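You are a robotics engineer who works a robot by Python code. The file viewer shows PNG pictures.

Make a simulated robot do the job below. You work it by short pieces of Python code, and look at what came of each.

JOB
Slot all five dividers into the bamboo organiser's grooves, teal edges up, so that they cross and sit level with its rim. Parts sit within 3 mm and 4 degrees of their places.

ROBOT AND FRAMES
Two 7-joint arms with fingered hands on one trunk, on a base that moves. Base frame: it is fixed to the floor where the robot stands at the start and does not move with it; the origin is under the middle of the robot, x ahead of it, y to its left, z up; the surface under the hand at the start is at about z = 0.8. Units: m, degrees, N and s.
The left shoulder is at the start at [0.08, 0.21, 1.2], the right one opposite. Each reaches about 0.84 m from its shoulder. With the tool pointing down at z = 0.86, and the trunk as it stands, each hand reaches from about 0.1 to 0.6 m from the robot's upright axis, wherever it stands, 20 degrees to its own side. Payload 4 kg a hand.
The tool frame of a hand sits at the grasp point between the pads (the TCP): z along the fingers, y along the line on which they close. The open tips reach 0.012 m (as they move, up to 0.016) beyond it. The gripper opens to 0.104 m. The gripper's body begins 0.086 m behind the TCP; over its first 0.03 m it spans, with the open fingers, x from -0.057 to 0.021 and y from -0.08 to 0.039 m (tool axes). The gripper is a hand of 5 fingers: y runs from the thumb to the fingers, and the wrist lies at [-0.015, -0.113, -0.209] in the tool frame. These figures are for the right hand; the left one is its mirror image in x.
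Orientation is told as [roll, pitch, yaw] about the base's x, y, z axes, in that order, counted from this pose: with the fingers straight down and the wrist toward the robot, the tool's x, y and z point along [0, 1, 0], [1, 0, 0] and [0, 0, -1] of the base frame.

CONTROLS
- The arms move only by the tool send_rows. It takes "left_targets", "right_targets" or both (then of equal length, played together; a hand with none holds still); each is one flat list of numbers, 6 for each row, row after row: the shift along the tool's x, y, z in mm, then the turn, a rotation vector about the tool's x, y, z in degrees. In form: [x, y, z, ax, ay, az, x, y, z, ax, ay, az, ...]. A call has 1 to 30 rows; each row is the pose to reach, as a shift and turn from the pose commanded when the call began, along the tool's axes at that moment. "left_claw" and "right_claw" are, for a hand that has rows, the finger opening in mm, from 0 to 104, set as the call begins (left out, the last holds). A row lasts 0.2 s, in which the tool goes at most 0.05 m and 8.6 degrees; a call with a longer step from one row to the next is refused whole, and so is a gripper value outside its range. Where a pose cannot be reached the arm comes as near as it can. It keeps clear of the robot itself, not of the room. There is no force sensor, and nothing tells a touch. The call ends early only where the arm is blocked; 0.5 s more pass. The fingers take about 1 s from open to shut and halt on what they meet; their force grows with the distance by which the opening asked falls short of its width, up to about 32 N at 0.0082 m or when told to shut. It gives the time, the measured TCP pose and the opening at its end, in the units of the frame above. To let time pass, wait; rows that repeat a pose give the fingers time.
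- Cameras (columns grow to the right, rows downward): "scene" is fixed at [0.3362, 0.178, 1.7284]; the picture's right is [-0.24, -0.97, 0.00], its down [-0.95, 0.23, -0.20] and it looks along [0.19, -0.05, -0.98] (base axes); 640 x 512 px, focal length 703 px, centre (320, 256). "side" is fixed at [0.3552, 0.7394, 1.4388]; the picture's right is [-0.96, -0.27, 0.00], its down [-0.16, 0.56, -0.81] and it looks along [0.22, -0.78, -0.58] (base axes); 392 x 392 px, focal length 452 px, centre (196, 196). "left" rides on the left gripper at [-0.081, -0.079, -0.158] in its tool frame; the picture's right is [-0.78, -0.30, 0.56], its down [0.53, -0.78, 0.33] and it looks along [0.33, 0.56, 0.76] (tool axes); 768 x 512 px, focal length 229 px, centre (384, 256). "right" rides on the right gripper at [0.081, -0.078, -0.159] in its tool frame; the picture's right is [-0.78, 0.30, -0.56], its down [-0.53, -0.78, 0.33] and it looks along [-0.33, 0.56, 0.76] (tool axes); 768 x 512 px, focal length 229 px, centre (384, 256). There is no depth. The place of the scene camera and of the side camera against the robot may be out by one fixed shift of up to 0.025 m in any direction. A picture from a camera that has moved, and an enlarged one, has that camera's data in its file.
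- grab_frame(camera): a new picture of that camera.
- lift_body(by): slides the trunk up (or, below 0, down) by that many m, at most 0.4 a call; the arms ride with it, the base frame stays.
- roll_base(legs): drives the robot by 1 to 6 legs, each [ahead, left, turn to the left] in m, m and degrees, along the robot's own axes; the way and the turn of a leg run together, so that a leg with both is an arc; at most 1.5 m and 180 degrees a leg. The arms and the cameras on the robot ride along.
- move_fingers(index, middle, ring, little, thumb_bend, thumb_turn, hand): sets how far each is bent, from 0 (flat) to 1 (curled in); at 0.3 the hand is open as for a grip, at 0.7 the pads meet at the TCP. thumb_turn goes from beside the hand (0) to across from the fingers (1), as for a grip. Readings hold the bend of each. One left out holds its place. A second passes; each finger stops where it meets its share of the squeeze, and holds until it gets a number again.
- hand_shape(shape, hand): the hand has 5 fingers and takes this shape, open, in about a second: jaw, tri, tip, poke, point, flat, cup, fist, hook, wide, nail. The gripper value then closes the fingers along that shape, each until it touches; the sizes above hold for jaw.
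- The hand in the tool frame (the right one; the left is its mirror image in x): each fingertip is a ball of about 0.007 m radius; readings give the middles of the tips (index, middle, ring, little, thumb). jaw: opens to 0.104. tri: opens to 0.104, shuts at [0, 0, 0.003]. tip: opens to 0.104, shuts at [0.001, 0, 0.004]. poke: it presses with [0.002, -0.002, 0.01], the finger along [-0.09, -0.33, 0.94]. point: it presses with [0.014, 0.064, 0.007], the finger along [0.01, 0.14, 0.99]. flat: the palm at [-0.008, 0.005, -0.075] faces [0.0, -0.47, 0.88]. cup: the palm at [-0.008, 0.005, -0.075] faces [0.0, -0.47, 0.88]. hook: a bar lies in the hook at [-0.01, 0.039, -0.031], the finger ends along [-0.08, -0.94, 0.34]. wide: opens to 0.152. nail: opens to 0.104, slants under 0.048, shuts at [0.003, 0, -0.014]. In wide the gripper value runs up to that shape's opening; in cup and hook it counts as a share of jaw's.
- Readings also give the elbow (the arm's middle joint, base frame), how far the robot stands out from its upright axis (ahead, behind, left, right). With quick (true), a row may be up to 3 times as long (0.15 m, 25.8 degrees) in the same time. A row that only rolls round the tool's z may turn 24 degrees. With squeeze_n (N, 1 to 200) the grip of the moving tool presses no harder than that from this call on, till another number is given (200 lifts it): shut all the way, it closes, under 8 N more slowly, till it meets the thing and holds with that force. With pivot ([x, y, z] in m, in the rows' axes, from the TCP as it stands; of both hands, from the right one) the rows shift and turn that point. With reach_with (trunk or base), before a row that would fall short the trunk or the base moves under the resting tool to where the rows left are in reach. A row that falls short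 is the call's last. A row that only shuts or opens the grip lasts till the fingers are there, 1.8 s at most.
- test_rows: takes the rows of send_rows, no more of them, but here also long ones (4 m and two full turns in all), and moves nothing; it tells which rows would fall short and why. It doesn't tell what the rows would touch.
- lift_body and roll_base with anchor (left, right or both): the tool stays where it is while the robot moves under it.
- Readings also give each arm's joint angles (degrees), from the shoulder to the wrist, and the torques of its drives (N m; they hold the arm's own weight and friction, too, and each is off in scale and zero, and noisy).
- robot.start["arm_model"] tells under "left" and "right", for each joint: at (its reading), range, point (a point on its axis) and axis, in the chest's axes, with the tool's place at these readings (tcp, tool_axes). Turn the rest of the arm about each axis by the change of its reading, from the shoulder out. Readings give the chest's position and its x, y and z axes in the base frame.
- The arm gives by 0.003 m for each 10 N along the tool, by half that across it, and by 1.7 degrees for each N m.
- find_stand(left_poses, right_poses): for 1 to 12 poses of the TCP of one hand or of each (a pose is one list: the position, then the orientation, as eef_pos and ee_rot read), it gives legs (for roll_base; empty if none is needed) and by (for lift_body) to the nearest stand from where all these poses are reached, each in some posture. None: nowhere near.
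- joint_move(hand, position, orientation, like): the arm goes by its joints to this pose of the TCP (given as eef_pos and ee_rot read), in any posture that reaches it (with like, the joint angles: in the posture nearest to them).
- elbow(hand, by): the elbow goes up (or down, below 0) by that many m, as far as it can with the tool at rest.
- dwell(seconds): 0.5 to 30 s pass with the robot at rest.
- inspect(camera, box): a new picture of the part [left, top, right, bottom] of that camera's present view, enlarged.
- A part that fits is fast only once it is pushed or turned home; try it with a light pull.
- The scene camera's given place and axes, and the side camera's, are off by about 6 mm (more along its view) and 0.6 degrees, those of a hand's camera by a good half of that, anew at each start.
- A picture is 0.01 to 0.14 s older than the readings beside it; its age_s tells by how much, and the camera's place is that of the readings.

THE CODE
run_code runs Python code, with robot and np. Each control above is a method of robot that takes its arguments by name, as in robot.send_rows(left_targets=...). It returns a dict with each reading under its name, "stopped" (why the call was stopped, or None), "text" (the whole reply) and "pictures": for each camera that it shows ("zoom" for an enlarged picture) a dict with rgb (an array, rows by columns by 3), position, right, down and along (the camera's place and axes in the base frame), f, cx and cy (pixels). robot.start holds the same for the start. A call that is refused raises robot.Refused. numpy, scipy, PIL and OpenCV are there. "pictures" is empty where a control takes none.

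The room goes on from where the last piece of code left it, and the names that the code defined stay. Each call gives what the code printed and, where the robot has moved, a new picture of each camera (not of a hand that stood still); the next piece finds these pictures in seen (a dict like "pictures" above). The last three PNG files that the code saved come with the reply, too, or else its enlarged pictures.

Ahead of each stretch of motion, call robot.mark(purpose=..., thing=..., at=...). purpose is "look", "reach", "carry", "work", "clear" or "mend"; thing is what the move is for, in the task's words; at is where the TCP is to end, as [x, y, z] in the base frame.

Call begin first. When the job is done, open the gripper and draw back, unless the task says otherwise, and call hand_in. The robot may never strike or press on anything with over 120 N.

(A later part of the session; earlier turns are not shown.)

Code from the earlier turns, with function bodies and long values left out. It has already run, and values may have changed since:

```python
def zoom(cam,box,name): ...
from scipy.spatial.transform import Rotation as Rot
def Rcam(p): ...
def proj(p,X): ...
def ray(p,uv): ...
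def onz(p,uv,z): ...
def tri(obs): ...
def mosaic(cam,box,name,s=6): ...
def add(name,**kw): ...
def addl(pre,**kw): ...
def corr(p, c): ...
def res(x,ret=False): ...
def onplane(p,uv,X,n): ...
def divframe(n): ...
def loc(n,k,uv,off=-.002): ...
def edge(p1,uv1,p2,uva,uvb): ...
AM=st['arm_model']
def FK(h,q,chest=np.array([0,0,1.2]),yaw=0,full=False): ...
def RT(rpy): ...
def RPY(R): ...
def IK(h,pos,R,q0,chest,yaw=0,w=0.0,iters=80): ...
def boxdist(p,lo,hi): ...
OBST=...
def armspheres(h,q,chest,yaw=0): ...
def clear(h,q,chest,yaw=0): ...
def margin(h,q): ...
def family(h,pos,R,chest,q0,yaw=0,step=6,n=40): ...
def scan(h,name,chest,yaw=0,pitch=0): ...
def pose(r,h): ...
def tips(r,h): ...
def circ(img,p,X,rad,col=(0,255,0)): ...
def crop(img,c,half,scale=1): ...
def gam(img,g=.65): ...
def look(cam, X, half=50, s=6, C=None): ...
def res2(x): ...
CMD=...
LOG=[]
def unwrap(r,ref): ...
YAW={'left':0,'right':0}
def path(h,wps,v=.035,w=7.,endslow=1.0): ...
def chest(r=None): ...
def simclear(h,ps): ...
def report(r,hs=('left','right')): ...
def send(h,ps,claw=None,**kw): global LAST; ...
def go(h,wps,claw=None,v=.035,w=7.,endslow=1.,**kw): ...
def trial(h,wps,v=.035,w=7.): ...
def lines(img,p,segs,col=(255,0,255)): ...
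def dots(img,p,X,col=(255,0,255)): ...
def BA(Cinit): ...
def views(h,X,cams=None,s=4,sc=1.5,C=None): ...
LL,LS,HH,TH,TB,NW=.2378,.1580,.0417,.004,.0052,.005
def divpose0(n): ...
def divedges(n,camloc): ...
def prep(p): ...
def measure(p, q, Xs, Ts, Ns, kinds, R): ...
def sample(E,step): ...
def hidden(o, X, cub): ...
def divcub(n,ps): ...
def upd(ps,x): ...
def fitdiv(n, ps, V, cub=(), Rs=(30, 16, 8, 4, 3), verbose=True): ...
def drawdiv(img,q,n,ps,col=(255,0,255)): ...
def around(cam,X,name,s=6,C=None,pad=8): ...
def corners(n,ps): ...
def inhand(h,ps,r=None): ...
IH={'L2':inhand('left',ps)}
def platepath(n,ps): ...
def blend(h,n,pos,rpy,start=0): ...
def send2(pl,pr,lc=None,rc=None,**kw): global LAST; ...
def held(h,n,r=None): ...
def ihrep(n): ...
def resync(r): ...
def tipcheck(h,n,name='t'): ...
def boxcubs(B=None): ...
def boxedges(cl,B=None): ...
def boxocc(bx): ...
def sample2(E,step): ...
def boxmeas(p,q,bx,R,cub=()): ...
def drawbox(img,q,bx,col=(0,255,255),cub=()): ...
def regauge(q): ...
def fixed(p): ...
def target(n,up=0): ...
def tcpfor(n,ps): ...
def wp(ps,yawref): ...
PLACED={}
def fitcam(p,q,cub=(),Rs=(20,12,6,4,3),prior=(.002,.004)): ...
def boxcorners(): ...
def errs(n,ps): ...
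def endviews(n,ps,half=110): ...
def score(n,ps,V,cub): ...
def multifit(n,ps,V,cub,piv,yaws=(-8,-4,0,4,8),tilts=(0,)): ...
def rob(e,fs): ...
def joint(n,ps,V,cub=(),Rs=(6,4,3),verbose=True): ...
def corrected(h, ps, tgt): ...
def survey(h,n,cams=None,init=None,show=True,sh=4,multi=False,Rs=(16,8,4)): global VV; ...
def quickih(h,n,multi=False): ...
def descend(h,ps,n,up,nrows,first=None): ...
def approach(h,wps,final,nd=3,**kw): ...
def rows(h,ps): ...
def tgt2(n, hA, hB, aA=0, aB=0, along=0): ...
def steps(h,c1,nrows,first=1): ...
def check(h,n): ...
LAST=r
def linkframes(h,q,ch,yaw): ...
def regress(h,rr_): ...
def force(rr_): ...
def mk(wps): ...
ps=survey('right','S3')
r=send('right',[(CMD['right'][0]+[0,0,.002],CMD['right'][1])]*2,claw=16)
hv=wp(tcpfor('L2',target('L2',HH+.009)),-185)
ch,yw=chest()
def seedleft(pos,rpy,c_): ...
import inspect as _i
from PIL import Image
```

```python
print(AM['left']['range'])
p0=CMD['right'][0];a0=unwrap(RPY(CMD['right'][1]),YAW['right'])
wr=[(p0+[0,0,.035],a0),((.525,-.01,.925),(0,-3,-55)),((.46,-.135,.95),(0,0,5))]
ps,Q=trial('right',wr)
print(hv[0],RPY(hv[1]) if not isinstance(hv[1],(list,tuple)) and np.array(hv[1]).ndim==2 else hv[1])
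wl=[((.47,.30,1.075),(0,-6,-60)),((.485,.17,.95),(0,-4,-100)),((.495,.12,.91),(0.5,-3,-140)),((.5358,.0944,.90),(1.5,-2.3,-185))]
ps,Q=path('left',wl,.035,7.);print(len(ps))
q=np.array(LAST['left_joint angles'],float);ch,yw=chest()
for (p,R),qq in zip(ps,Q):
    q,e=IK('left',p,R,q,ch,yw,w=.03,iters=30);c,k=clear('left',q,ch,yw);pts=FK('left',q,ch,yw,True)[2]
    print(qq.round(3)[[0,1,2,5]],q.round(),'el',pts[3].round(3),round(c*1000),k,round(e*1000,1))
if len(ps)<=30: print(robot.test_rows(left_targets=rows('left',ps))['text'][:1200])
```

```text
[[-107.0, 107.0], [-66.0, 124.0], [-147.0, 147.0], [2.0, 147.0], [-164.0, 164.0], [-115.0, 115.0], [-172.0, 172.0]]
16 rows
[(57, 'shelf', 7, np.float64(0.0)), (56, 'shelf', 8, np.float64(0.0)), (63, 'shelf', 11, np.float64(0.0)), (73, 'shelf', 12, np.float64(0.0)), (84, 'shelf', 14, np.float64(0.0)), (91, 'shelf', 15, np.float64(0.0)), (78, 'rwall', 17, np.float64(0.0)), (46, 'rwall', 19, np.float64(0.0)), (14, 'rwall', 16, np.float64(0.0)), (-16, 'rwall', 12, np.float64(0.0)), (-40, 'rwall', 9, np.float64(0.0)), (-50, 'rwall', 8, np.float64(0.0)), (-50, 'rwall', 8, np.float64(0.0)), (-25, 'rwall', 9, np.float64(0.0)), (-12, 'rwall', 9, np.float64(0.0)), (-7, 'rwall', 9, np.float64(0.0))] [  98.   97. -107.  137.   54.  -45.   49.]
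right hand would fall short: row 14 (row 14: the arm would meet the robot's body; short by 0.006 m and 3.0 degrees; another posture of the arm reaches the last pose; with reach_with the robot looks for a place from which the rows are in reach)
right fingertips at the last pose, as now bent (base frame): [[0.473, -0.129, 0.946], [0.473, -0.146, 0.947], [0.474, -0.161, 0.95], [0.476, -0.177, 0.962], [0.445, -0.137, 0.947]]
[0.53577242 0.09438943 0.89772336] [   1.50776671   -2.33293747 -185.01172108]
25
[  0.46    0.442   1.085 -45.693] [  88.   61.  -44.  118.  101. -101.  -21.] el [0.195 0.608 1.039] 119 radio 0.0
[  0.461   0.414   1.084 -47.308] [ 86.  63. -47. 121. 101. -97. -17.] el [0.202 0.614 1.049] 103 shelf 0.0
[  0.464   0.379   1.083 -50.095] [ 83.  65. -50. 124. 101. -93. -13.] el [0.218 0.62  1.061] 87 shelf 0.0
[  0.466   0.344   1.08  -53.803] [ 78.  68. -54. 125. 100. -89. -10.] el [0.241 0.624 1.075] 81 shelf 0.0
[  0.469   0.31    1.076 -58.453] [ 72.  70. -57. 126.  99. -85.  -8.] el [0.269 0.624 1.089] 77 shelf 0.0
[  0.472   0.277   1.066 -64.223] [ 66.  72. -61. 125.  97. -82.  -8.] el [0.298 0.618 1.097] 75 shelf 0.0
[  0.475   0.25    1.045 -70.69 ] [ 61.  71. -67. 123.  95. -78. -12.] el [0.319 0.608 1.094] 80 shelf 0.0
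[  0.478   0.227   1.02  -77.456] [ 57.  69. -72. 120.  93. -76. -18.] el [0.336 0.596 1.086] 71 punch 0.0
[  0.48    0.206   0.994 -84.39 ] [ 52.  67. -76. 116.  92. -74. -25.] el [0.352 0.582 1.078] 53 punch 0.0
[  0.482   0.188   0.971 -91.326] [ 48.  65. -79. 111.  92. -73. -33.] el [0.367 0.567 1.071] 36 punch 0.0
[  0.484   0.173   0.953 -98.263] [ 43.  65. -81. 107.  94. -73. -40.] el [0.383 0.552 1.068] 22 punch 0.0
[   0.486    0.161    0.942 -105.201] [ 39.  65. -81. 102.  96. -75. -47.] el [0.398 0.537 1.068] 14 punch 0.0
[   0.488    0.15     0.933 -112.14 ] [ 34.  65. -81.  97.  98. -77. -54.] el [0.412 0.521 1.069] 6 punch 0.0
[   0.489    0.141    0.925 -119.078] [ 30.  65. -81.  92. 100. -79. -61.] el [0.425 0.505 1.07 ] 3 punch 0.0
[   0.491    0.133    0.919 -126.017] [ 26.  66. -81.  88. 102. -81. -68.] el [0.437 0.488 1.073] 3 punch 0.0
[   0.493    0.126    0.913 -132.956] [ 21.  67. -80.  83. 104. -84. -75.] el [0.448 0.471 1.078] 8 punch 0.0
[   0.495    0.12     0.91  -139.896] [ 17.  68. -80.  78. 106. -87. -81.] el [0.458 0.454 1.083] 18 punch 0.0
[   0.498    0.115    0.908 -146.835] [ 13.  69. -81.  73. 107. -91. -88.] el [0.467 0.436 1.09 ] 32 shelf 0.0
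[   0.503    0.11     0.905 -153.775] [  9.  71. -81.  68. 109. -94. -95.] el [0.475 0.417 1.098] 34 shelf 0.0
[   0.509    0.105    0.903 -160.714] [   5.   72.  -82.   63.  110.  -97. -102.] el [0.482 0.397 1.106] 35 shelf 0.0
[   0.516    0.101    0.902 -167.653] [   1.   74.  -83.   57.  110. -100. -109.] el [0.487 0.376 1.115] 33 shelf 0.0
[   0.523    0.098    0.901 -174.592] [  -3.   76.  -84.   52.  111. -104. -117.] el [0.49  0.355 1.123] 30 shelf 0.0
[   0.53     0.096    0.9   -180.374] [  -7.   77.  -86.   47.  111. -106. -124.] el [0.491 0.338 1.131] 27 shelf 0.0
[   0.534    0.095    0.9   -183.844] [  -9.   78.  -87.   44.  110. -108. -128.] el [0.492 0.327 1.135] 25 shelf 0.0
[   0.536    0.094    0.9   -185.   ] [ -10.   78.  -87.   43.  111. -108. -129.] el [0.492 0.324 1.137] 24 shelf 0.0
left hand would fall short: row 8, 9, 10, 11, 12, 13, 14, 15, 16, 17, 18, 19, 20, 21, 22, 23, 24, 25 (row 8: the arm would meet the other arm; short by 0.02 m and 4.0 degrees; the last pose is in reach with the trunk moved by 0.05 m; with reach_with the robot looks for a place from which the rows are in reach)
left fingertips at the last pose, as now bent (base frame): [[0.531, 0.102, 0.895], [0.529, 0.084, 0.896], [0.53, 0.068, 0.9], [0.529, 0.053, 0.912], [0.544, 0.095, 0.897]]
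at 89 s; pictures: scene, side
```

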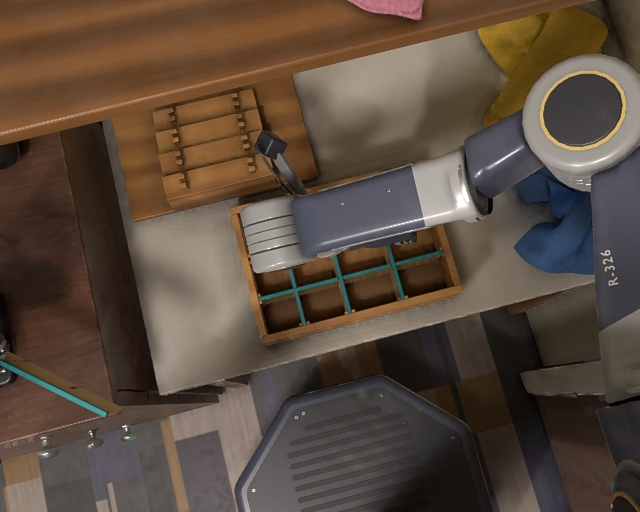

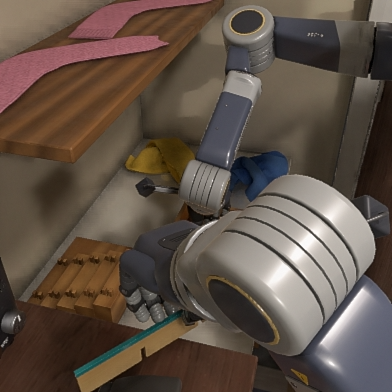

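```python
import time
def simq(h,ps,q=None):
    q=np.array(LAST[h+'_joint angles'],float) if q is None else q;ch,yw=chest();o=[];qs=[]
    for p,R in ps:
        q,e=IK(h,p,R,q,ch,yw,w=.03,iters=8);c,k=clear(h,q,ch,yw);o.append((c*1000,k,margin(h,q),e*1000));qs.append(q)
    return o,qs
t0=time.time()
for name,wl in {
 'a':[((.46,.29,1.075),(0,-6,-55)),((.46,.13,.97),(0,-4,-90)),((.47,.08,.92),(0.5,-3,-135)),((.5358,.0944,.90),(1.5,-2.3,-185))],
 'b':[((.45,.29,1.08),(0,-6,-55)),((.44,.14,.98),(0,-4,-90)),((.45,.09,.925),(0.5,-3,-135)),((.5358,.0944,.90),(1.5,-2.3,-185))],
 'c':[((.46,.29,1.08),(0,-6,-58)),((.46,.16,1.0),(0,-4,-95)),((.47,.11,.935),(0.5,-3,-135)),((.5358,.0944,.90),(1.5,-2.3,-185))],
 'd':[((.45,.29,1.08),(0,-6,-58)),((.44,.16,.99),(0,-4,-95)),((.45,.11,.925),(0.5,-3,-140)),((.49,.10,.905),(1,-2.5,-168)),((.5358,.0944,.90),(1.5,-2.3,-185))],
 }.items():
    ps,Q=path('left',wl,.035,7.);o,qs=simq('left',ps)
    print(name,len(ps),[(round(a[0]),a[1][:2]) for a in o],qs[-1].round(),FK('left',qs[-1],*chest(),True)[2][3].round(3))
for end in [((.56,-.12,.93),(0,0,-10)),((.58,-.13,.92),(0,0,0)),((.55,-.15,.93),(0,0,-30)),((.55,-.18,.93),(0,0,-45)),((.60,-.10,.92),(0,0,5)),((.52,-.12,.92),(0,0,-20)),((.62,-.13,.91),(0,0,0))]:
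    wr=[(p0+[0,0,.035],a0),((np.array(end[0])+p0)/2*[1,1,0]+[0,0,.915],(0,-3,(a0[2]+end[1][2])/2)),end]
    ps,Q=path('right',wr);o,qs=simq('right',ps);pts=FK('right',qs[-1],*chest(),True)[2]
    print(end,len(ps),[(round(a[0]),a[1][:2]) for a in o][3:],qs[-1].round(),'el',pts[3].round(3),'wr',pts[5].round(3))
print(time.time()-t0)
```

```text
a 27 [(119, 'ra'), (106, 'sh'), (92, 'sh'), (88, 'sh'), (87, 'sh'), (87, 'sh'), (81, 'pu'), (62, 'pu'), (44, 'pu'), (28, 'pu'), (14, 'pu'), (6, 'pu'), (0, 'pu'), (-4, 'pu'), (-5, 'pu'), (-1, 'pu'), (7, 'pu'), (18, 'pu'), (28, 'sh'), (28, 'sh'), (30, 'sh'), (33, 'sh'), (34, 'sh'), (33, 'sh'), (30, 'sh'), (28, 'sh'), (27, 'sh')] [ -10.   77.  -84.   43.  107. -110. -129.] [0.49  0.324 1.129]
b 26 [(120, 'ra'), (108, 'sh'), (96, 'sh'), (95, 'sh'), (96, 'sh'), (97, 'sh'), (82, 'pu'), (62, 'pu'), (43, 'pu'), (28, 'pu'), (16, 'pu'), (8, 'pu'), (2, 'pu'), (-2, 'pu'), (-3, 'pu'), (0, 'pu'), (7, 'pu'), (17, 'pu'), (30, 'pu'), (29, 'sh'), (30, 'sh'), (33, 'sh'), (33, 'sh'), (30, 'sh'), (27, 'sh'), (26, 'sh')] [ -10.   77.  -84.   43.  108. -109. -129.] [0.49  0.324 1.13 ]
c 25 [(119, 'ra'), (105, 'sh'), (91, 'sh'), (87, 'sh'), (86, 'sh'), (85, 'sh'), (74, 'pu'), (56, 'pu'), (41, 'pu'), (28, 'pu'), (18, 'pu'), (11, 'pu'), (5, 'pu'), (2, 'pu'), (3, 'pu'), (7, 'pu'), (16, 'pu'), (18, 'sh'), (21, 'sh'), (26, 'sh'), (31, 'sh'), (31, 'sh'), (29, 'sh'), (27, 'sh'), (26, 'sh')] [ -10.   77.  -84.   43.  108. -109. -129.] [0.49  0.324 1.13 ]
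d 25 [(120, 'ra'), (107, 'sh'), (95, 'sh'), (94, 'sh'), (95, 'sh'), (96, 'sh'), (78, 'pu'), (59, 'pu'), (44, 'pu'), (30, 'pu'), (19, 'pu'), (10, 'pu'), (3, 'pu'), (-1, 'pu'), (-2, 'pu'), (0, 'pu'), (7, 'pu'), (18, 'pu'), (30, 'sh'), (31, 'sh'), (33, 'sh'), (34, 'sh'), (31, 'sh'), (27, 'sh'), (26, 'sh')] [ -10.   77.  -85.   43.  108. -109. -129.] [0.49  0.324 1.131]
((0.56, -0.12, 0.93), (0, 0, -10)) 14 [(69, 'sh'), (78, 'sh'), (89, 'sh'), (88, 'rw'), (59, 'rw'), (31, 'rw'), (5, 'rw'), (-16, 'rw'), (-30, 'rw'), (-37, 'rw'), (-41, 'rw')] [  67.  100. -111.  121.   47.  -55.   83.] el [ 0.292 -0.346  1.255] wr [ 0.446 -0.115  1.139]
((0.58, -0.13, 0.92), (0, 0, 0)) 15 [(69, 'sh'), (77, 'sh'), (88, 'sh'), (88, 'rw'), (60, 'rw'), (33, 'rw'), (8, 'rw'), (-13, 'rw'), (-28, 'rw'), (-36, 'rw'), (-40, 'rw'), (-43, 'rw')] [  69.  100. -114.  115.   51.  -43.   67.] el [ 0.285 -0.348  1.257] wr [ 0.467 -0.145  1.129]
((0.55, -0.15, 0.93), (0, 0, -30)) 11 [(74, 'sh'), (88, 'sh'), (74, 'rw'), (39, 'rw'), (6, 'rw'), (-17, 'rw'), (-30, 'rw'), (-36, 'rw')] [  65.  101. -112.  122.   47.  -68.  101.] el [ 0.302 -0.341  1.262] wr [ 0.444 -0.106  1.139]
((0.55, -0.18, 0.93), (0, 0, -45)) 10 [(74, 'sh'), (85, 'sh'), (52, 'rw'), (14, 'rw'), (-12, 'rw'), (-27, 'rw'), (-33, 'rw')] [  64.  101. -112.  119.   51.  -75.  111.] el [ 0.308 -0.338  1.264] wr [ 0.459 -0.11   1.139]
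((0.6, -0.1, 0.92), (0, 0, 5)) 16 [(66, 'sh'), (73, 'sh'), (81, 'sh'), (90, 'sh'), (82, 'rw'), (57, 'rw'), (33, 'rw'), (12, 'rw'), (-6, 'rw'), (-20, 'rw'), (-28, 'rw'), (-32, 'rw'), (-35, 'rw')] [  63.   98. -112.  112.   54.  -44.   63.] el [ 0.313 -0.34   1.245] wr [ 0.488 -0.125  1.129]
((0.52, -0.12, 0.92), (0, 0, -20)) 12 [(74, 'sh'), (87, 'sh'), (96, 'sh'), (64, 'rw'), (32, 'rw'), (2, 'rw'), (-20, 'rw'), (-32, 'rw'), (-38, 'rw')] [  66.  100. -116.  129.   40.  -64.  101.] el [ 0.299 -0.343  1.26 ] wr [ 0.408 -0.095  1.129]
((0.62, -0.13, 0.91), (0, 0, 0)) 15 [(67, 'sh'), (74, 'sh'), (81, 'sh'), (85, 'sh'), (62, 'rw'), (36, 'rw'), (13, 'rw'), (-6, 'rw'), (-20, 'rw'), (-29, 'rw'), (-33, 'rw'), (-36, 'rw')] [  63.   96. -113.  106.   54.  -43.   63.] el [ 0.313 -0.341  1.239] wr [ 0.507 -0.145  1.119]
2.4938998222351074
at 89 s; pictures: none, as the robot has not moved
```

```python
for h,c,r in LOG:
    print(r['time_s'],h,r[h+'_eef_pos'],r[h+'_ee_rot'],np.round(r[h+'_joint angles']).astype(int),np.round(r[h+'_elbow'],3),r['robot x, y, heading'])
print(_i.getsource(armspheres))
print(robot.start['right_elbow'],robot.start['left_elbow'],robot.start['right_joint angles'],robot.start['right_eef_pos'],robot.start['right_ee_rot'])
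print({k:v for k,v in LAST.items() if k not in('pictures','text')})
```

```text
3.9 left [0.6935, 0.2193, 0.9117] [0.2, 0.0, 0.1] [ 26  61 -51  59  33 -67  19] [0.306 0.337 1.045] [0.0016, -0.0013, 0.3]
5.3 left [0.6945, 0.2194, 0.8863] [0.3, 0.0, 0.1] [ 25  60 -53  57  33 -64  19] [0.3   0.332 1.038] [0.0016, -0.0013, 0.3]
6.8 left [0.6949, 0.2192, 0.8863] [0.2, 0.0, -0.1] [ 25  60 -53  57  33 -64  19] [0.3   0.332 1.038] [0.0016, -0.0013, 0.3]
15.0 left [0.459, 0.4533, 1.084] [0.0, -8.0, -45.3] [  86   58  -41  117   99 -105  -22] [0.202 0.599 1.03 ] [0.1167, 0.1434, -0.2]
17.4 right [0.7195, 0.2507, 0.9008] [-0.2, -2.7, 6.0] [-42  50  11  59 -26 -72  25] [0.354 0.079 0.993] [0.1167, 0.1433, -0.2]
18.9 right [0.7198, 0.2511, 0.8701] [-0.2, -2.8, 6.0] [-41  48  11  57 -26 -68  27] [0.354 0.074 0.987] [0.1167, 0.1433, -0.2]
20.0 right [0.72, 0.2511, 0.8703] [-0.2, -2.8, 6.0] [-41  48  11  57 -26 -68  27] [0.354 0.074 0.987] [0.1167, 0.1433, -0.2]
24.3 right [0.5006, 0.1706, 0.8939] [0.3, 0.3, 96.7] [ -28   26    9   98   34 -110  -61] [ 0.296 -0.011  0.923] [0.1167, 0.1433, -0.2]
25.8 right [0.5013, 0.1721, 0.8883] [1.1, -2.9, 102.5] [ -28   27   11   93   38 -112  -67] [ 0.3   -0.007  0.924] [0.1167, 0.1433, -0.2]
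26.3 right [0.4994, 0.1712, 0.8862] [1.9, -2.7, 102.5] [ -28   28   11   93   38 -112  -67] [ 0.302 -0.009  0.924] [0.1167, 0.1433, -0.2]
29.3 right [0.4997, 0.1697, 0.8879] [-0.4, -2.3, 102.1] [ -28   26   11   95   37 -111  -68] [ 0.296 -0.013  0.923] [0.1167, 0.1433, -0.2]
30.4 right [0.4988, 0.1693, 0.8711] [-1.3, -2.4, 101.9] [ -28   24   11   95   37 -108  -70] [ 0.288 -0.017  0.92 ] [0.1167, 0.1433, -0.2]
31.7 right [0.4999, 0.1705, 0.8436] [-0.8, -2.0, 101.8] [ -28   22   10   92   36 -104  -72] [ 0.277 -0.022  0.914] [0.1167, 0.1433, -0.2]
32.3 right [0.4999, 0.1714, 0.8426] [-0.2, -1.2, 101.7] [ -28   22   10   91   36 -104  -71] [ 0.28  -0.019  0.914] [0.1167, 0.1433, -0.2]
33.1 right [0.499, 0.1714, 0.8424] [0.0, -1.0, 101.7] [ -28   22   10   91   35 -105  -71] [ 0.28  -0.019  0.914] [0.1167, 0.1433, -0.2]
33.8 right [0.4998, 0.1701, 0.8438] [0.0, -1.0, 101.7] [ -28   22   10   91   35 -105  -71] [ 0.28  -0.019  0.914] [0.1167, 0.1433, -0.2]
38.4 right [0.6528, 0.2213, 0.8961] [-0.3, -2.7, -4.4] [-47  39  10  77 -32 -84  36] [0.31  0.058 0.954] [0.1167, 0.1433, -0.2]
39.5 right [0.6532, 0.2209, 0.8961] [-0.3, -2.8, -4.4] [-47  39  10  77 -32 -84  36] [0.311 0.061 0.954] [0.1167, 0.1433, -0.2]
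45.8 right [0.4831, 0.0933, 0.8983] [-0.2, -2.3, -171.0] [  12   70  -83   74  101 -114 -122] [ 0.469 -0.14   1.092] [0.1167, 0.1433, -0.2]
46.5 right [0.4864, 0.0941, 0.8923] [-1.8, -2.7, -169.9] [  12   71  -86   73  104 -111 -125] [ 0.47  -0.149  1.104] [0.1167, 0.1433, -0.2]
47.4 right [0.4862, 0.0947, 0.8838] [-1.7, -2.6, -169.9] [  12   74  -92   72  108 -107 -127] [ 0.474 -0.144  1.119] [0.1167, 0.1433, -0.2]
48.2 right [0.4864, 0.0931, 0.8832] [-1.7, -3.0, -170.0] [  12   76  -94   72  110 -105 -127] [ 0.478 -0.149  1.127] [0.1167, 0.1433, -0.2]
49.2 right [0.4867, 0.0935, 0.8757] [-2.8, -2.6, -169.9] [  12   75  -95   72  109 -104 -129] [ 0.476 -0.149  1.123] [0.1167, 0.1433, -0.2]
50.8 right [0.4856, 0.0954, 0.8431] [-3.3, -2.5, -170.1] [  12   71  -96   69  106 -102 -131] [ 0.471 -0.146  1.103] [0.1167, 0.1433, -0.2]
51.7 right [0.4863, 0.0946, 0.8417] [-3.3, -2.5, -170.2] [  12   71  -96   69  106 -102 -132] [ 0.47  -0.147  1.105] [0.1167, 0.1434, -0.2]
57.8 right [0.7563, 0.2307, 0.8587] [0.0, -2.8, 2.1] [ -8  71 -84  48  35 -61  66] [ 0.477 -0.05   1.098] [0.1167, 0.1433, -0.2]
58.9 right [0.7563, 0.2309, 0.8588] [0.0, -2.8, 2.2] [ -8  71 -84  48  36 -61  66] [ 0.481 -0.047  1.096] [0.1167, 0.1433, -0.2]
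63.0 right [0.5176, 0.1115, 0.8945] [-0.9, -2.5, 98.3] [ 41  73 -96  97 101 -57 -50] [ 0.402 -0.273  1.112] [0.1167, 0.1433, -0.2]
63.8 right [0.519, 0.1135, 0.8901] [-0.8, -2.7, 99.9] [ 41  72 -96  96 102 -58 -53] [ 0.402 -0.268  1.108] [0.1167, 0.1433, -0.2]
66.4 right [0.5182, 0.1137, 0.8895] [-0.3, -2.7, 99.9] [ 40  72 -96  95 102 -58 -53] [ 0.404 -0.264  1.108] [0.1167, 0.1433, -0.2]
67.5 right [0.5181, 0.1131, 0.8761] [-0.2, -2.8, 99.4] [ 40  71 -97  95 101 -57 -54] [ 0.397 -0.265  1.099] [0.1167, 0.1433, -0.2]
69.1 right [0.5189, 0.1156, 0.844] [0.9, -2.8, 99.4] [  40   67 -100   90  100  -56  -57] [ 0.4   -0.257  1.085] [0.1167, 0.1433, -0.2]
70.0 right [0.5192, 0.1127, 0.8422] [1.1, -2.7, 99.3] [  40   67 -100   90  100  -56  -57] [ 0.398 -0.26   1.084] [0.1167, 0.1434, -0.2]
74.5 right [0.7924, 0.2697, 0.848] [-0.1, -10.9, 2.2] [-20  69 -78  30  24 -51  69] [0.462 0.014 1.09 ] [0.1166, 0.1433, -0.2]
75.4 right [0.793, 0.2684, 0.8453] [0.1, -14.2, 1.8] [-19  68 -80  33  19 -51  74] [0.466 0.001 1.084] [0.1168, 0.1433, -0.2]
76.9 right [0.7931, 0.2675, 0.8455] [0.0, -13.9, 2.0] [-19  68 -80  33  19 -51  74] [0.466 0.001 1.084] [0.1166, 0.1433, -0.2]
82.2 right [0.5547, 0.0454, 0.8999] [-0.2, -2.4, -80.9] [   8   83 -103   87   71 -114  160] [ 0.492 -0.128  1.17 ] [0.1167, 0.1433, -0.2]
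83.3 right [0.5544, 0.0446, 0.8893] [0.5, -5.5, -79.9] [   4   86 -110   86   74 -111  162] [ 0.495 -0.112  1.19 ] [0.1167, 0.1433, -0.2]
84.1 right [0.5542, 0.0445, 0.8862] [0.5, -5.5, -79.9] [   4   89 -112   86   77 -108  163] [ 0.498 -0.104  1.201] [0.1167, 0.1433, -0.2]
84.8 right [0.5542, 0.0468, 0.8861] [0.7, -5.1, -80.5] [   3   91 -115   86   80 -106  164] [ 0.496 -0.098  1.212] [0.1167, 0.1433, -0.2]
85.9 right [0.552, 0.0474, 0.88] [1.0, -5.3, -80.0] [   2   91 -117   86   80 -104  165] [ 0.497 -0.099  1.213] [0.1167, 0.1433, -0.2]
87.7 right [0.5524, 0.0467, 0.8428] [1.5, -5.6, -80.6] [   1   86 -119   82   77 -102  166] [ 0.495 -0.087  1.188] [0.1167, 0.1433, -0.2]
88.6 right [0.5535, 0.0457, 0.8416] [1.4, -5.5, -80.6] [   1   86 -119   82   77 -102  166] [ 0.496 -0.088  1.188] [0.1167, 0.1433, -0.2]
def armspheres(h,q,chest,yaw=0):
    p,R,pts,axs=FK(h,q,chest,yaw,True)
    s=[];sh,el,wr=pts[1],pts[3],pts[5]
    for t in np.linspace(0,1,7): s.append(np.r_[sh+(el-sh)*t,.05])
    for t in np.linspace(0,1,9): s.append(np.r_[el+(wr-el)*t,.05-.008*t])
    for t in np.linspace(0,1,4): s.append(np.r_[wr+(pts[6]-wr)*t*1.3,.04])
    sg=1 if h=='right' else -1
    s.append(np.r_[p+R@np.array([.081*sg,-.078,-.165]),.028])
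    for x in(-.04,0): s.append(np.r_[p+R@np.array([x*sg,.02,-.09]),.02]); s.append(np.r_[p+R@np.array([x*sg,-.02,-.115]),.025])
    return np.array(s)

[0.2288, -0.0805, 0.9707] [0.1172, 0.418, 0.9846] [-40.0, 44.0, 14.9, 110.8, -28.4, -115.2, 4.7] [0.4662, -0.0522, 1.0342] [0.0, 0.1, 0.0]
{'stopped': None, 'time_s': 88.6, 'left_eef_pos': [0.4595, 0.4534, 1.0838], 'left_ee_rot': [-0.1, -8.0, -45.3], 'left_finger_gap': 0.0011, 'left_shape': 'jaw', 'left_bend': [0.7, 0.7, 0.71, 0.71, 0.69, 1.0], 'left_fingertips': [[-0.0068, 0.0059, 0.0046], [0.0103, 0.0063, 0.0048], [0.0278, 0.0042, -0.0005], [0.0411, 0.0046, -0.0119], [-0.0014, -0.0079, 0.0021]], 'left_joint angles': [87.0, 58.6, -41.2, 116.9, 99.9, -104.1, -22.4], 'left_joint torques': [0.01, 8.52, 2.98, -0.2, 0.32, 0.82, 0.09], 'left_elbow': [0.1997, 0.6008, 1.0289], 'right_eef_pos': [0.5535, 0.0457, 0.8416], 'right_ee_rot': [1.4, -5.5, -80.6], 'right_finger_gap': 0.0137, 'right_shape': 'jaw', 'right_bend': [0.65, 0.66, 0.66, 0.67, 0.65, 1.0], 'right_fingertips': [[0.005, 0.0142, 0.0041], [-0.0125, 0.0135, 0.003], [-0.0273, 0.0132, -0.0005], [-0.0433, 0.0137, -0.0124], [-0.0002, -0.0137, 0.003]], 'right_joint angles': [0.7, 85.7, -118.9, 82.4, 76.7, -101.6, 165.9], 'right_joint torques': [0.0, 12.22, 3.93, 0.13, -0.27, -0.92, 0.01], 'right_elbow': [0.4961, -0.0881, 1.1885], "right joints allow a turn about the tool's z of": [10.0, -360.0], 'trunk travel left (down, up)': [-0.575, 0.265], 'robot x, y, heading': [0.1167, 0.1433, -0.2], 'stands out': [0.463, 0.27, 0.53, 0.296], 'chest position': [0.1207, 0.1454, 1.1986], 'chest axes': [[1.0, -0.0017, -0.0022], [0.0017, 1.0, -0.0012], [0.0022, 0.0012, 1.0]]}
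at 89 s; pictures: none, as the robot has not moved
```

```python
ch,yw=chest()
qn=np.array(LAST['right_joint angles'],float)
w1=[(p0+[0,0,.035],a0),((.548,.025,.925),(1,-5,-72))]
ps1,Q1=path('right',w1);o,qs=simq('right',ps1);print(len(ps1),[(round(a[0]),a[1][:2]) for a in o]);q1=qs[-1];print(q1.round())
for end in [((.52,-.14,.95),(0,-12,5)),((.54,-.15,.95),(0,-15,0)),((.55,-.13,.94),(0,-10,10)),((.52,-.15,.96),(0,-20,10))]:
    F=family('right',np.array(end[0]),RT(end[1]),ch,np.array([60,90,-100,115,50,-50,60.]),yw)
    print(end,len(F))
    for q in sorted(F,key=lambda q:q[0])[::3]:
        if margin('right',q)<10 or q[0]>60: continue
        T=[q1+(q-q1)*t for t in np.linspace(0,1,15)]
        c=min(clear('right',x,ch,yw) for x in T);P=np.array([FK('right',x,ch,yw)[0] for x in T])
        print('   ',q.round(),'el',FK('right',q,ch,yw,True)[2][3].round(3),'clr',round(c[0]*1000),c[1],'zmin',P[:,2].min().round(3),'zmax',P[:,2].max().round(3),'x',P[:,0].min().round(3),P[:,0].max().round(3))
```

```text
5 [(57, 'sh'), (56, 'sh'), (61, 'sh'), (66, 'sh'), (69, 'sh')]
[   9.   98. -114.   97.   79. -105.  159.]
((0.52, -0.14, 0.95), (0, -12, 5)) 58
    [ 19.   5.  12. 132.  26. -94. -25.] el [ 0.208 -0.065  0.898] clr 47 shelf zmin 0.915 zmax 1.049 x 0.463 0.567
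    [ 32.   5.  -1. 132.  26. -94. -24.] el [ 0.205 -0.071  0.898] clr 65 shelf zmin 0.912 zmax 1.023 x 0.469 0.563
    [ 44.   5. -14. 132.  27. -93. -23.] el [ 0.201 -0.076  0.898] clr 66 shelf zmin 0.904 zmax 1.0 x 0.472 0.557
    [ 57.   6. -27. 132.  28. -93. -21.] el [ 0.198 -0.082  0.898] clr 68 shelf zmin 0.897 zmax 0.977 x 0.473 0.55
((0.54, -0.15, 0.95), (0, -15, 0)) 58
    [ 16.   5.  13. 130.  22. -87. -21.] el [ 0.205 -0.063  0.898] clr 35 shelf zmin 0.915 zmax 1.06 x 0.466 0.589
    [ 28.   5.   0. 130.  22. -87. -20.] el [ 0.202 -0.068  0.898] clr 55 shelf zmin 0.911 zmax 1.033 x 0.473 0.585
    [ 41.   5. -12. 130.  23. -86. -19.] el [ 0.199 -0.073  0.898] clr 66 shelf zmin 0.904 zmax 1.008 x 0.478 0.58
    [ 53.   5. -25. 130.  23. -86. -18.] el [ 0.196 -0.078  0.898] clr 67 shelf zmin 0.897 zmax 0.984 x 0.48 0.573
((0.55, -0.13, 0.94), (0, -10, 10)) 61
    [  0.  12.  28. 124.  23. -96. -30.] el [ 0.243 -0.057  0.901] clr 16 shelf zmin 0.922 zmax 1.082 x 0.467 0.593
    [ 12.  11.  15. 124.  24. -95. -27.] el [ 0.236 -0.069  0.9  ] clr 37 shelf zmin 0.918 zmax 1.054 x 0.474 0.59
    [ 24.  11.   2. 124.  26. -94. -25.] el [ 0.231 -0.08   0.9  ] clr 51 shelf zmin 0.915 zmax 1.026 x 0.479 0.585
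    [ 36.  11. -11. 124.  27. -93. -23.] el [ 0.225 -0.091  0.9  ] clr 64 shelf zmin 0.909 zmax 1.001 x 0.483 0.58
    [ 48.  11. -24. 124.  28. -92. -21.] el [ 0.22  -0.103  0.901] clr 67 shelf zmin 0.902 zmax 0.976 x 0.486 0.573
((0.52, -0.15, 0.96), (0, -20, 10)) 27
at 89 s; pictures: none, as the robot has not moved
```

```python
for end in [((.54,-.14,.95),(0,-8,0)),((.56,-.15,.95),(0,-12,0)),((.58,-.14,.94),(0,-10,5)),((.56,-.17,.95),(0,-12,-15))]:
    F=family('right',np.array(end[0]),RT(end[1]),ch,np.array([60,90,-100,115,50,-50,60.]),yw)
    print(end,len(F))
    for q in sorted(F,key=lambda q:q[1])[::2]:
        el=FK('right',q,ch,yw,True)[2][3]
        if margin('right',q)<10 or el[1]<-.27 or q[1]<15 or q[1]>90: continue
        T=[q1+(q-q1)*t for t in np.linspace(0,1,15)]
        c=min(clear('right',x,ch,yw) for x in T);P=np.array([FK('right',x,ch,yw)[0] for x in T])
        print('   ',q.round(),'el',el.round(3),'clr',round(c[0]*1000),c[1],'zmin',P[:,2].min().round(3),'zmax',P[:,2].max().round(3),'x',P[:,0].min().round(3),P[:,0].max().round(3))
```

```text
((0.54, -0.14, 0.95), (0, -8, 0)) 55
    [ 65.  16. -46. 128.  23. -93.  -6.] el [ 0.213 -0.133  0.906] clr 69 shelf zmin 0.889 zmax 0.953 x 0.49 0.556
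    [ 73.  18. -54. 128.  24. -92.  -3.] el [ 0.207 -0.15   0.91 ] clr 58 rwall zmin 0.882 zmax 0.95 x 0.489 0.549
    [ 79.  22. -63. 128.  26. -90.   1.] el [ 0.2   -0.17   0.916] clr 43 rwall zmin 0.876 zmax 0.95 x 0.488 0.548
    [ 84.  27. -70. 128.  29. -88.   6.] el [ 0.192 -0.196  0.927] clr 28 rwall zmin 0.871 zmax 0.95 x 0.487 0.548
    [ 88.  33. -76. 128.  32. -84.  12.] el [ 0.183 -0.225  0.944] clr 14 rwall zmin 0.868 zmax 0.95 x 0.488 0.548
    [ 90.  40. -82. 128.  34. -80.  18.] el [ 0.176 -0.256  0.966] clr -1 rwall zmin 0.867 zmax 0.95 x 0.491 0.548
((0.56, -0.15, 0.95), (0, -12, 0)) 58
    [ 67.  15. -46. 125.  24. -87.  -8.] el [ 0.21  -0.131  0.905] clr 69 shelf zmin 0.887 zmax 0.954 x 0.495 0.574
    [ 74.  18. -55. 125.  25. -85.  -5.] el [ 0.204 -0.147  0.909] clr 56 rwall zmin 0.879 zmax 0.95 x 0.494 0.568
    [ 81.  21. -63. 125.  27. -83.  -1.] el [ 0.196 -0.167  0.915] clr 41 rwall zmin 0.873 zmax 0.95 x 0.493 0.564
    [ 86.  26. -71. 125.  29. -81.   3.] el [ 0.188 -0.192  0.926] clr 27 rwall zmin 0.867 zmax 0.95 x 0.493 0.56
    [ 90.  32. -77. 125.  31. -78.   9.] el [ 0.179 -0.222  0.942] clr 13 rwall zmin 0.864 zmax 0.95 x 0.495 0.56
    [ 92.  39. -83. 125.  34. -74.  15.] el [ 0.171 -0.253  0.964] clr -1 rwall zmin 0.863 zmax 0.95 x 0.499 0.56
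((0.58, -0.14, 0.94), (0, -10, 5)) 60
    [  7.  15.  18. 120.  18. -92. -24.] el [ 0.258 -0.068  0.904] clr 14 shelf zmin 0.921 zmax 1.068 x 0.488 0.62
    [  3.  15.  22. 120.  17. -92. -25.] el [ 0.26  -0.062  0.905] clr 9 shelf zmin 0.922 zmax 1.077 x 0.485 0.622
    [ -1.  16.  26. 120.  16. -93. -26.] el [ 0.263 -0.057  0.905] clr 1 shelf zmin 0.923 zmax 1.088 x 0.483 0.623
    [ -4.  16.  31. 120.  16. -93. -27.] el [ 0.266 -0.051  0.906] clr -8 shelf zmin 0.925 zmax 1.098 x 0.481 0.625
    [ -8.  17.  35. 120.  15. -93. -28.] el [ 0.269 -0.045  0.907] clr -14 shelf zmin 0.925 zmax 1.108 x 0.479 0.626
    [-12.  18.  40. 120.  14. -94. -30.] el [ 0.272 -0.038  0.909] clr -16 shelf zmin 0.925 zmax 1.119 x 0.477 0.628
    [ 65.  20. -48. 120.  28. -85.  -8.] el [ 0.223 -0.155  0.912] clr 68 rwall zmin 0.888 zmax 0.943 x 0.503 0.587
    [ 71.  23. -56. 120.  30. -83.  -4.] el [ 0.217 -0.174  0.918] clr 53 rwall zmin 0.881 zmax 0.94 x 0.503 0.583
    [ 77.  28. -64. 120.  32. -81.  -0.] el [ 0.209 -0.198  0.928] clr 38 rwall zmin 0.875 zmax 0.94 x 0.503 0.58
    [ 81.  33. -71. 120.  34. -78.   5.] el [ 0.202 -0.225  0.943] clr 23 rwall zmin 0.87 zmax 0.94 x 0.504 0.58
    [ 84.  39. -78. 120.  37. -74.  11.] el [ 0.196 -0.254  0.964] clr 8 rwall zmin 0.867 zmax 0.94 x 0.508 0.58
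((0.56, -0.17, 0.95), (0, -12, -15)) 55
    [ 68.  15. -53. 127.   9. -86.   7.] el [ 0.208 -0.135  0.906] clr 68 rwall zmin 0.881 zmax 0.951 x 0.508 0.583
    [ 75.  18. -61. 127.  11. -86.  11.] el [ 0.203 -0.153  0.911] clr 53 rwall zmin 0.874 zmax 0.95 x 0.509 0.576
    [ 81.  23. -69. 127.  13. -85.  16.] el [ 0.196 -0.177  0.919] clr 38 rwall zmin 0.868 zmax 0.95 x 0.508 0.568
    [ 85.  29. -76. 127.  15. -83.  22.] el [ 0.19  -0.206  0.933] clr 24 rwall zmin 0.864 zmax 0.95 x 0.51 0.565
    [ 88.  35. -82. 127.  18. -81.  28.] el [ 0.184 -0.238  0.952] clr 9 rwall zmin 0.863 zmax 0.95 x 0.514 0.562
    [ 89.  43. -86. 127.  20. -79.  36.] el [ 0.181 -0.27   0.978] clr -4 rwall zmin 0.865 zmax 0.95 x 0.519 0.56
at 89 s; pictures: none, as the robot has not moved
```

```python
L={r['time_s']:(h,r) for h,c,r in LOG}
def replay(t0,t1,up0,up1,w=.03):
    h,a=L[t0];_,b=L[t1];q=np.array(a[h+'_joint angles'],float)
    pa,pb=np.array(a[h+'_eef_pos']),np.array(b[h+'_eef_pos']);ra,rb=np.array(a[h+'_ee_rot']),np.array(b[h+'_ee_rot'])
    W=np.array([np.r_[pa,ra],np.r_[pa+[0,0,up0],ra],np.r_[(pa+pb)/2*[1,1,0]+[0,0,max(pa[2]+up0,pb[2]+up1)],(ra+rb)/2],np.r_[pb+[0,0,up1],rb],np.r_[pb,rb]])
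    for i in range(4):
        for t in np.linspace(0,1,9)[1:]:
            x=W[i]+(W[i+1]-W[i])*t;q,e=IK(h,x[:3],RT(x[3:]),q,ch,yw,w=w,iters=8)
    print(t0,t1,'sim',q.round(),FK(h,q,ch,yw,True)[2][3].round(3),'real',np.round(b[h+'_joint angles']),b[h+'_elbow'])
for w_ in(0,.03):
  print(w_)
  for a in[(20.0,24.3,.06,.02),(33.8,38.4,.06,.04),(39.5,45.8,.04,.01),(51.7,57.8,.06,.05),(58.9,63.0,.06,.02),(70.0,74.5,.06,.05),(76.9,82.2,.06,.01)]: replay(*a,w=w_)
```

```text
0
20.0 24.3 sim [ -31.   27.   12.   97.   33. -111.  -62.] [ 0.298 -0.002  0.922] real [ -28.   26.    9.   98.   34. -110.  -61.] [0.2959, -0.0109, 0.9229]
33.8 38.4 sim [-46.  39.   9.  76. -31. -84.  36.] [0.316 0.062 0.954] real [-47.  39.  10.  77. -32. -84.  36.] [0.3101, 0.0583, 0.9545]
39.5 45.8 sim [ -62.   84.  102.   73. -102. -114.  158.] [0.319 0.207 1.17 ] real [  12.   70.  -83.   74.  101. -114. -122.] [0.469, -0.1405, 1.0925]
51.7 57.8 sim [ -13.   99. -147.   56.   88.  -33. -172.] [ 0.486 -0.012  1.263] real [ -8.  71. -84.  48.  35. -61.  66.] [0.4772, -0.0503, 1.0978]
58.9 63.0 sim [ 41.  67. -91.  97.  95. -64. -50.] [ 0.391 -0.264  1.081] real [ 41.  73. -96.  97. 101. -57. -50.] [0.4018, -0.2728, 1.1122]
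70.0 74.5 sim [-20.  72. -90.  30.  34. -49.  72.] [0.473 0.012 1.109] real [-20.  69. -78.  30.  24. -51.  69.] [0.4621, 0.0135, 1.0897]
76.9 82.2 sim [   8.   84. -104.   87.   72. -114.  160.] [ 0.491 -0.127  1.173] real [   8.   83. -103.   87.   71. -114.  160.] [0.4916, -0.1277, 1.1705]
0.03
20.0 24.3 sim [ -18.   27.   -3.   97.   39. -108.  -57.] [ 0.309 -0.031  0.921] real [ -28.   26.    9.   98.   34. -110.  -61.] [0.2959, -0.0109, 0.9229]
33.8 38.4 sim [-39.  39.  -2.  76. -26. -86.  40.] [0.333 0.043 0.953] real [-47.  39.  10.  77. -32. -84.  36.] [0.3101, 0.0583, 0.9545]
39.5 45.8 sim [ -61.   88.  108.   73. -107. -109.  159.] [0.326 0.206 1.194] real [  12.   70.  -83.   74.  101. -114. -122.] [0.469, -0.1405, 1.0925]
51.7 57.8 sim [ -13.   99. -147.   57.   87.  -33. -172.] [ 0.487 -0.013  1.263] real [ -8.  71. -84.  48.  35. -61.  66.] [0.4772, -0.0503, 1.0978]
58.9 63.0 sim [ 41.  61. -86.  97.  90. -69. -49.] [ 0.381 -0.254  1.052] real [ 41.  73. -96.  97. 101. -57. -50.] [0.4018, -0.2728, 1.1122]
70.0 74.5 sim [-21.  68. -74.  29.  21. -51.  67.] [0.463 0.013 1.082] real [-20.  69. -78.  30.  24. -51.  69.] [0.4621, 0.0135, 1.0897]
76.9 82.2 sim [   6.   91. -111.   87.   80. -107.  162.] [ 0.494 -0.116  1.211] real [   8.   83. -103.   87.   71. -114.  160.] [0.4916, -0.1277, 1.1705]
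at 89 s; pictures: none, as the robot has not moved
```

```python
def simq(h,ps,q=None,w=0,chy=None):
    q=np.array(LAST[h+'_joint angles'],float) if q is None else q;ch,yw=chy or chest();o=[];qs=[]
    for p,R in ps:
        q,e=IK(h,p,R,q,ch,yw,w=w,iters=4);c,k=clear(h,q,ch,yw);o.append((c*1000,k,margin(h,q),e*1000));qs.append(q)
    return o,qs
OB2={'punch':OBST['punch'],'dresser':OBST['dresser'],'radio':OBST['radio'],'box':([.45,-.03,.8],[.585,.228,.852]),'rack':([.633,.14,.8],[.83,.33,.877]),'trunk':([-.1,-.05,0],[.27,.35,1.5])}
def plateclr(ps):
    t,B=IH['L2'];o=[]
    X=np.array([[x,0,z] for x in np.linspace(-.119,.119,9) for z in(0,-HH)])
    for p,R in ps:
        P=p+R@t+X@(R@B).T;o.append(min((boxdist(P,*v).min()*1000,k) for k,v in OB2.items()))
    return o
def mk(x):
    return [(x[0:3],(x[3],x[4],x[5])),(x[6:9],(x[9],x[10],x[11])),(x[12:15],(x[15],x[16],x[17])),((.5358,.0944,.899),(1.5,-2.3,-185))]
def score(x,verbose=False):
    ps,Q=path('left',mk(x),.04,8.);o,qs=simq('left',ps);pc=plateclr(ps)
    c=np.array([a[0] for a in o]);m=np.array([a[2] for a in o]);e=max(a[3] for a in o)
    pcs=np.array([a[0] if a[1]!='box' else a[0]+30 for a in pc])
    if verbose:
        for a,b,q,qq in zip(o,pc,qs,Q): print(qq.round(3),q.round(),FK('left',q,ch,yw,True)[2][3].round(3),round(a[0]),a[1],round(b[0]),b[1])
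    return -np.log(np.exp(-c/8).sum())*8-max(0,35-pcs.min())-3*max(0,4-m.min())-5*max(0,e-1)-.8*len(ps)-.15*np.abs(x[[3,4,9,10,15,16]]).sum()
x=np.array([.47,.30,1.075,0,-6,-60,.485,.17,.96,0,-4,-100,.495,.12,.91,0,-3,-145.])
sg=np.tile([.015,.015,.015,3,3,6],3);rng=np.random.default_rng(0);b=score(x);print(b);t0=time.time()
while time.time()-t0<50:
    y=x+sg*rng.normal(size=18)*(rng.random(18)<.35);s=score(y)
    if s>b:x,b=y,s
print(b,x.round(3));score(x,True)
```

```text
-66.48140177707798
-4.774650793678207 [   0.47     0.366    1.2     17.834    2.054  -48.878    0.421    0.154    1.009   -5.043   15.536 -142.606    0.465    0.107    0.896    1.176   -0.302 -167.11 ]
[  0.46    0.447   1.095   1.469  -7.362 -45.315] [  86.   61.  -41.  118.  100. -104.  -20.] [0.207 0.609 1.041] 124 radio 36 punch
[  0.463   0.433   1.124   5.912  -5.429 -45.537] [  82.   69.  -38.  120.  101. -102.  -14.] [0.225 0.627 1.077] 113 shelf 70 punch
[  0.466   0.413   1.158  11.201  -2.991 -46.175] [  78.   79.  -35.  120.  103. -102.   -7.] [0.251 0.641 1.128] 109 shelf 79 radio
[  0.469   0.389   1.188  16.048  -0.218 -47.397] [  73.   90.  -33.  120.  104. -102.   -1.] [0.279 0.643 1.183] 118 shelf 94 radio
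[  0.469   0.353   1.198  17.603   3.124 -50.326] [  66.   98.  -35.  119.  106. -101.    4.] [0.31  0.632 1.224] 122 shelf 101 radio
[  0.465   0.324   1.188  15.673   5.548 -57.474] [  61.   99.  -38.  118.  107. -100.    3.] [0.335 0.62  1.229] 116 shelf 96 radio
[  0.46    0.303   1.176  13.505   7.188 -64.825] [ 57.  97. -41. 118. 109. -99.   0.] [0.353 0.611 1.224] 111 shelf 84 trunk
[  0.456   0.286   1.163  11.299   8.539 -72.224] [ 53.  96. -44. 117. 110. -98.  -4.] [0.369 0.601 1.216] 108 shelf 72 trunk
[  0.451   0.269   1.15    9.1     9.718 -79.655] [ 49.  94. -47. 116. 111. -98.  -8.] [0.385 0.59  1.208] 107 shelf 62 trunk
[  0.446   0.254   1.136   6.931  10.775 -87.113] [ 45.  93. -50. 116. 111. -97. -12.] [0.4   0.577 1.2  ] 108 shelf 54 trunk
[  0.442   0.24    1.121   4.809  11.734 -94.597] [ 41.  91. -53. 114. 111. -97. -17.] [0.414 0.563 1.193] 112 shelf 48 trunk
[   0.437    0.226    1.106    2.754   12.607 -102.111] [ 37.  89. -56. 113. 111. -97. -21.] [0.428 0.548 1.186] 111 shelf 45 trunk
[   0.433    0.213    1.09     0.789   13.4   -109.657] [ 33.  88. -60. 111. 111. -98. -26.] [0.441 0.531 1.179] 109 punch 43 trunk
[   0.429    0.199    1.074   -1.053   14.11  -117.243] [ 29.  86. -63. 110. 110. -98. -31.] [0.453 0.513 1.172] 99 shelf 44 trunk
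[   0.426    0.186    1.057   -2.719   14.725 -124.877] [ 25.  85. -66. 107. 109. -98. -36.] [0.463 0.493 1.166] 89 shelf 47 trunk
[   0.423    0.172    1.037   -4.108   15.218 -132.575] [ 20.  83. -70. 105. 108. -98. -42.] [0.472 0.473 1.159] 81 shelf 53 trunk
[   0.421    0.158    1.016   -4.977   15.515 -140.356] [ 16.  82. -73. 103. 106. -98. -48.] [0.479 0.452 1.15 ] 76 shelf 61 trunk
[   0.423    0.142    0.986   -4.472   14.159 -147.922] [ 13.  78. -76. 100. 103. -97. -57.] [0.48  0.437 1.134] 72 punch 76 trunk
[   0.432    0.129    0.95    -2.635    9.676 -153.9  ] [ 12.  73. -79.  94. 101. -95. -70.] [0.475 0.432 1.109] 51 punch 55 box
[   0.444    0.118    0.918   -0.531    4.424 -159.324] [ 11.  69. -80.  86. 101. -95. -83.] [0.469 0.425 1.088] 38 punch 26 box
[   0.461    0.108    0.897    1.066    0.116 -165.608] [  7.  67. -80.  76. 103. -97. -96.] [0.47  0.407 1.081] 42 shelf 7 box
[   0.484    0.101    0.896    1.352   -1.345 -173.293] [   1.   70.  -80.   65.  104. -102. -107.] [0.479 0.379 1.093] 40 shelf 7 box
[   0.511    0.096    0.897    1.469   -2.09  -179.78 ] [  -5.   73.  -79.   54.  105. -107. -118.] [0.485 0.349 1.107] 38 shelf 8 box
[   0.53     0.095    0.898    1.498   -2.286 -183.694] [  -9.   75.  -80.   46.  104. -110. -126.] [0.487 0.33  1.117] 33 shelf 9 box
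[   0.536    0.094    0.899    1.5     -2.3   -185.   ] [ -10.   75.  -80.   43.  104. -111. -129.] [0.487 0.323 1.12 ] 31 shelf 9 box
at 89 s; pictures: none, as the robot has not moved
```

```python
def score(x,verbose=False,w=0):
    ps,Q=path('left',mk(x),.04,8.);o,qs=simq('left',ps,w=w);pc=plateclr(ps)
    c=np.array([a[0] for a in o]);m=np.array([a[2] for a in o]);e=max(a[3] for a in o)
    pcs=np.array([a[0] if a[1]!='box' else a[0]+(32 if i>=len(pc)-3 else 18) for i,a in enumerate(pc)])
    if verbose:
        for a,b,q,qq in zip(o,pc,qs,Q): print(qq.round(3),q.round(),FK('left',q,ch,yw,True)[2][3].round(3),round(a[0]),a[1],round(b[0]),b[1])
    c2=np.array([a[0]-(15 if a[1]=='punch' else 0) for a in o])
    return -np.log(np.exp(-c2/8).sum())*8-max(0,38-pcs.min())-3*max(0,4-m.min())-5*max(0,e-1)-.8*len(ps)-.25*np.abs(x[[3,4,9,10,15,16]]).sum()-500*max(0,Q[:,2].max()-1.12)
x=np.array([.45,.31,1.11,5,0,-70,.43,.18,1.04,0,10,-125,.46,.11,.925,0,2,-165.])
b=score(x);print(b);t0=time.time()
while time.time()-t0<50:
    y=x+sg*.7*rng.normal(size=18)*(rng.random(18)<.3);s=score(y)
    if s>b:x,b=y,s
print(b,x.round(3));score(x,True);XL=x.copy()
```

```text
-31.26585244901008
-8.119874802470875 [   0.429    0.358    1.117    6.68     0.15   -63.473    0.428    0.13     1.108   -0.37     5.681 -111.683    0.42     0.07     0.923    0.554    0.791 -157.579]
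[  0.455   0.443   1.09    1.101  -6.941 -46.952] [  86.   60.  -41.  118.  101. -104.  -21.] [0.205 0.607 1.038] 125 shelf 31 punch
[  0.442   0.415   1.104   4.038  -3.944 -52.233] [  83.   65.  -40.  122.  105. -105.  -17.] [0.222 0.62  1.061] 117 shelf 50 punch
[  0.431   0.379   1.115   6.325  -0.965 -59.381] [  77.   72.  -39.  125.  109. -104.  -12.] [0.251 0.629 1.09 ] 119 shelf 60 trunk
[  0.429   0.339   1.117   6.514   0.915 -67.144] [  69.   76.  -41.  126.  110. -101.  -10.] [0.29  0.626 1.111] 120 shelf 49 trunk
[  0.429   0.299   1.116   5.534   2.241 -74.419] [ 60.  79. -44. 125. 110. -98.  -8.] [0.332 0.614 1.13 ] 104 punch 43 trunk
[  0.429   0.258   1.115   4.149   3.343 -81.606] [ 51.  83. -48. 123. 109. -95.  -7.] [0.374 0.593 1.147] 94 punch 38 trunk
[  0.428   0.218   1.114   2.587   4.289 -89.124] [ 42.  85. -52. 119. 108. -93.  -8.] [0.412 0.562 1.161] 94 punch 36 trunk
[  0.428   0.18    1.112   1.082   5.05  -97.043] [ 32.  87. -55. 113. 108. -92. -12.] [0.443 0.527 1.171] 101 punch 35 trunk
[   0.428    0.148    1.11    -0.02     5.539 -105.051] [ 24.  87. -58. 108. 109. -91. -17.] [0.465 0.492 1.176] 96 shelf 37 trunk
[   0.428    0.127    1.107   -0.368    5.672 -113.137] [ 19.  87. -59. 103. 109. -92. -24.] [0.477 0.466 1.176] 81 shelf 41 trunk
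[   0.427    0.111    1.087   -0.306    5.305 -121.227] [ 15.  85. -62. 100. 108. -92. -32.] [0.483 0.447 1.163] 72 shelf 46 trunk
[   0.426    0.097    1.052   -0.176    4.546 -129.211] [ 12.  80. -66.  98. 106. -91. -41.] [0.483 0.433 1.141] 67 shelf 53 trunk
[   0.424    0.086    1.013   -0.014    3.637 -136.459] [ 10.  76. -70.  96. 104. -90. -51.] [0.48  0.422 1.118] 58 shelf 61 trunk
[   0.422    0.077    0.974    0.175    2.616 -143.758] [  8.  71. -73.  92. 102. -90. -61.] [0.476 0.411 1.098] 48 shelf 70 trunk
[   0.42     0.071    0.938    0.396    1.504 -151.752] [  6.  68. -76.  87. 101. -91. -71.] [0.473 0.399 1.083] 47 shelf 47 box
[   0.421    0.07     0.921    0.614    0.547 -159.792] [  3.  67. -78.  83. 102. -93. -81.] [0.473 0.387 1.079] 50 shelf 30 box
[   0.44     0.073    0.91     0.857   -0.347 -167.839] [  0.  68. -78.  75. 103. -98. -93.] [0.476 0.373 1.084] 40 shelf 20 box
[   0.477    0.079    0.903    1.128   -1.22  -175.582] [  -3.   70.  -78.   63.  104. -103. -107.] [0.481 0.355 1.095] 33 shelf 13 box
[   0.51     0.087    0.9      1.336   -1.837 -180.986] [  -7.   73.  -78.   52.  103. -108. -119.] [0.485 0.338 1.107] 36 shelf 10 box
[   0.529    0.092    0.899    1.459   -2.185 -184.008] [  -9.   74.  -79.   45.  103. -111. -126.] [0.486 0.326 1.115] 34 shelf 9 box
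[   0.536    0.094    0.899    1.5     -2.3   -185.   ] [ -10.   75.  -79.   43.  103. -111. -128.] [0.487 0.322 1.117] 32 shelf 9 box
at 89 s; pictures: none, as the robot has not moved
```

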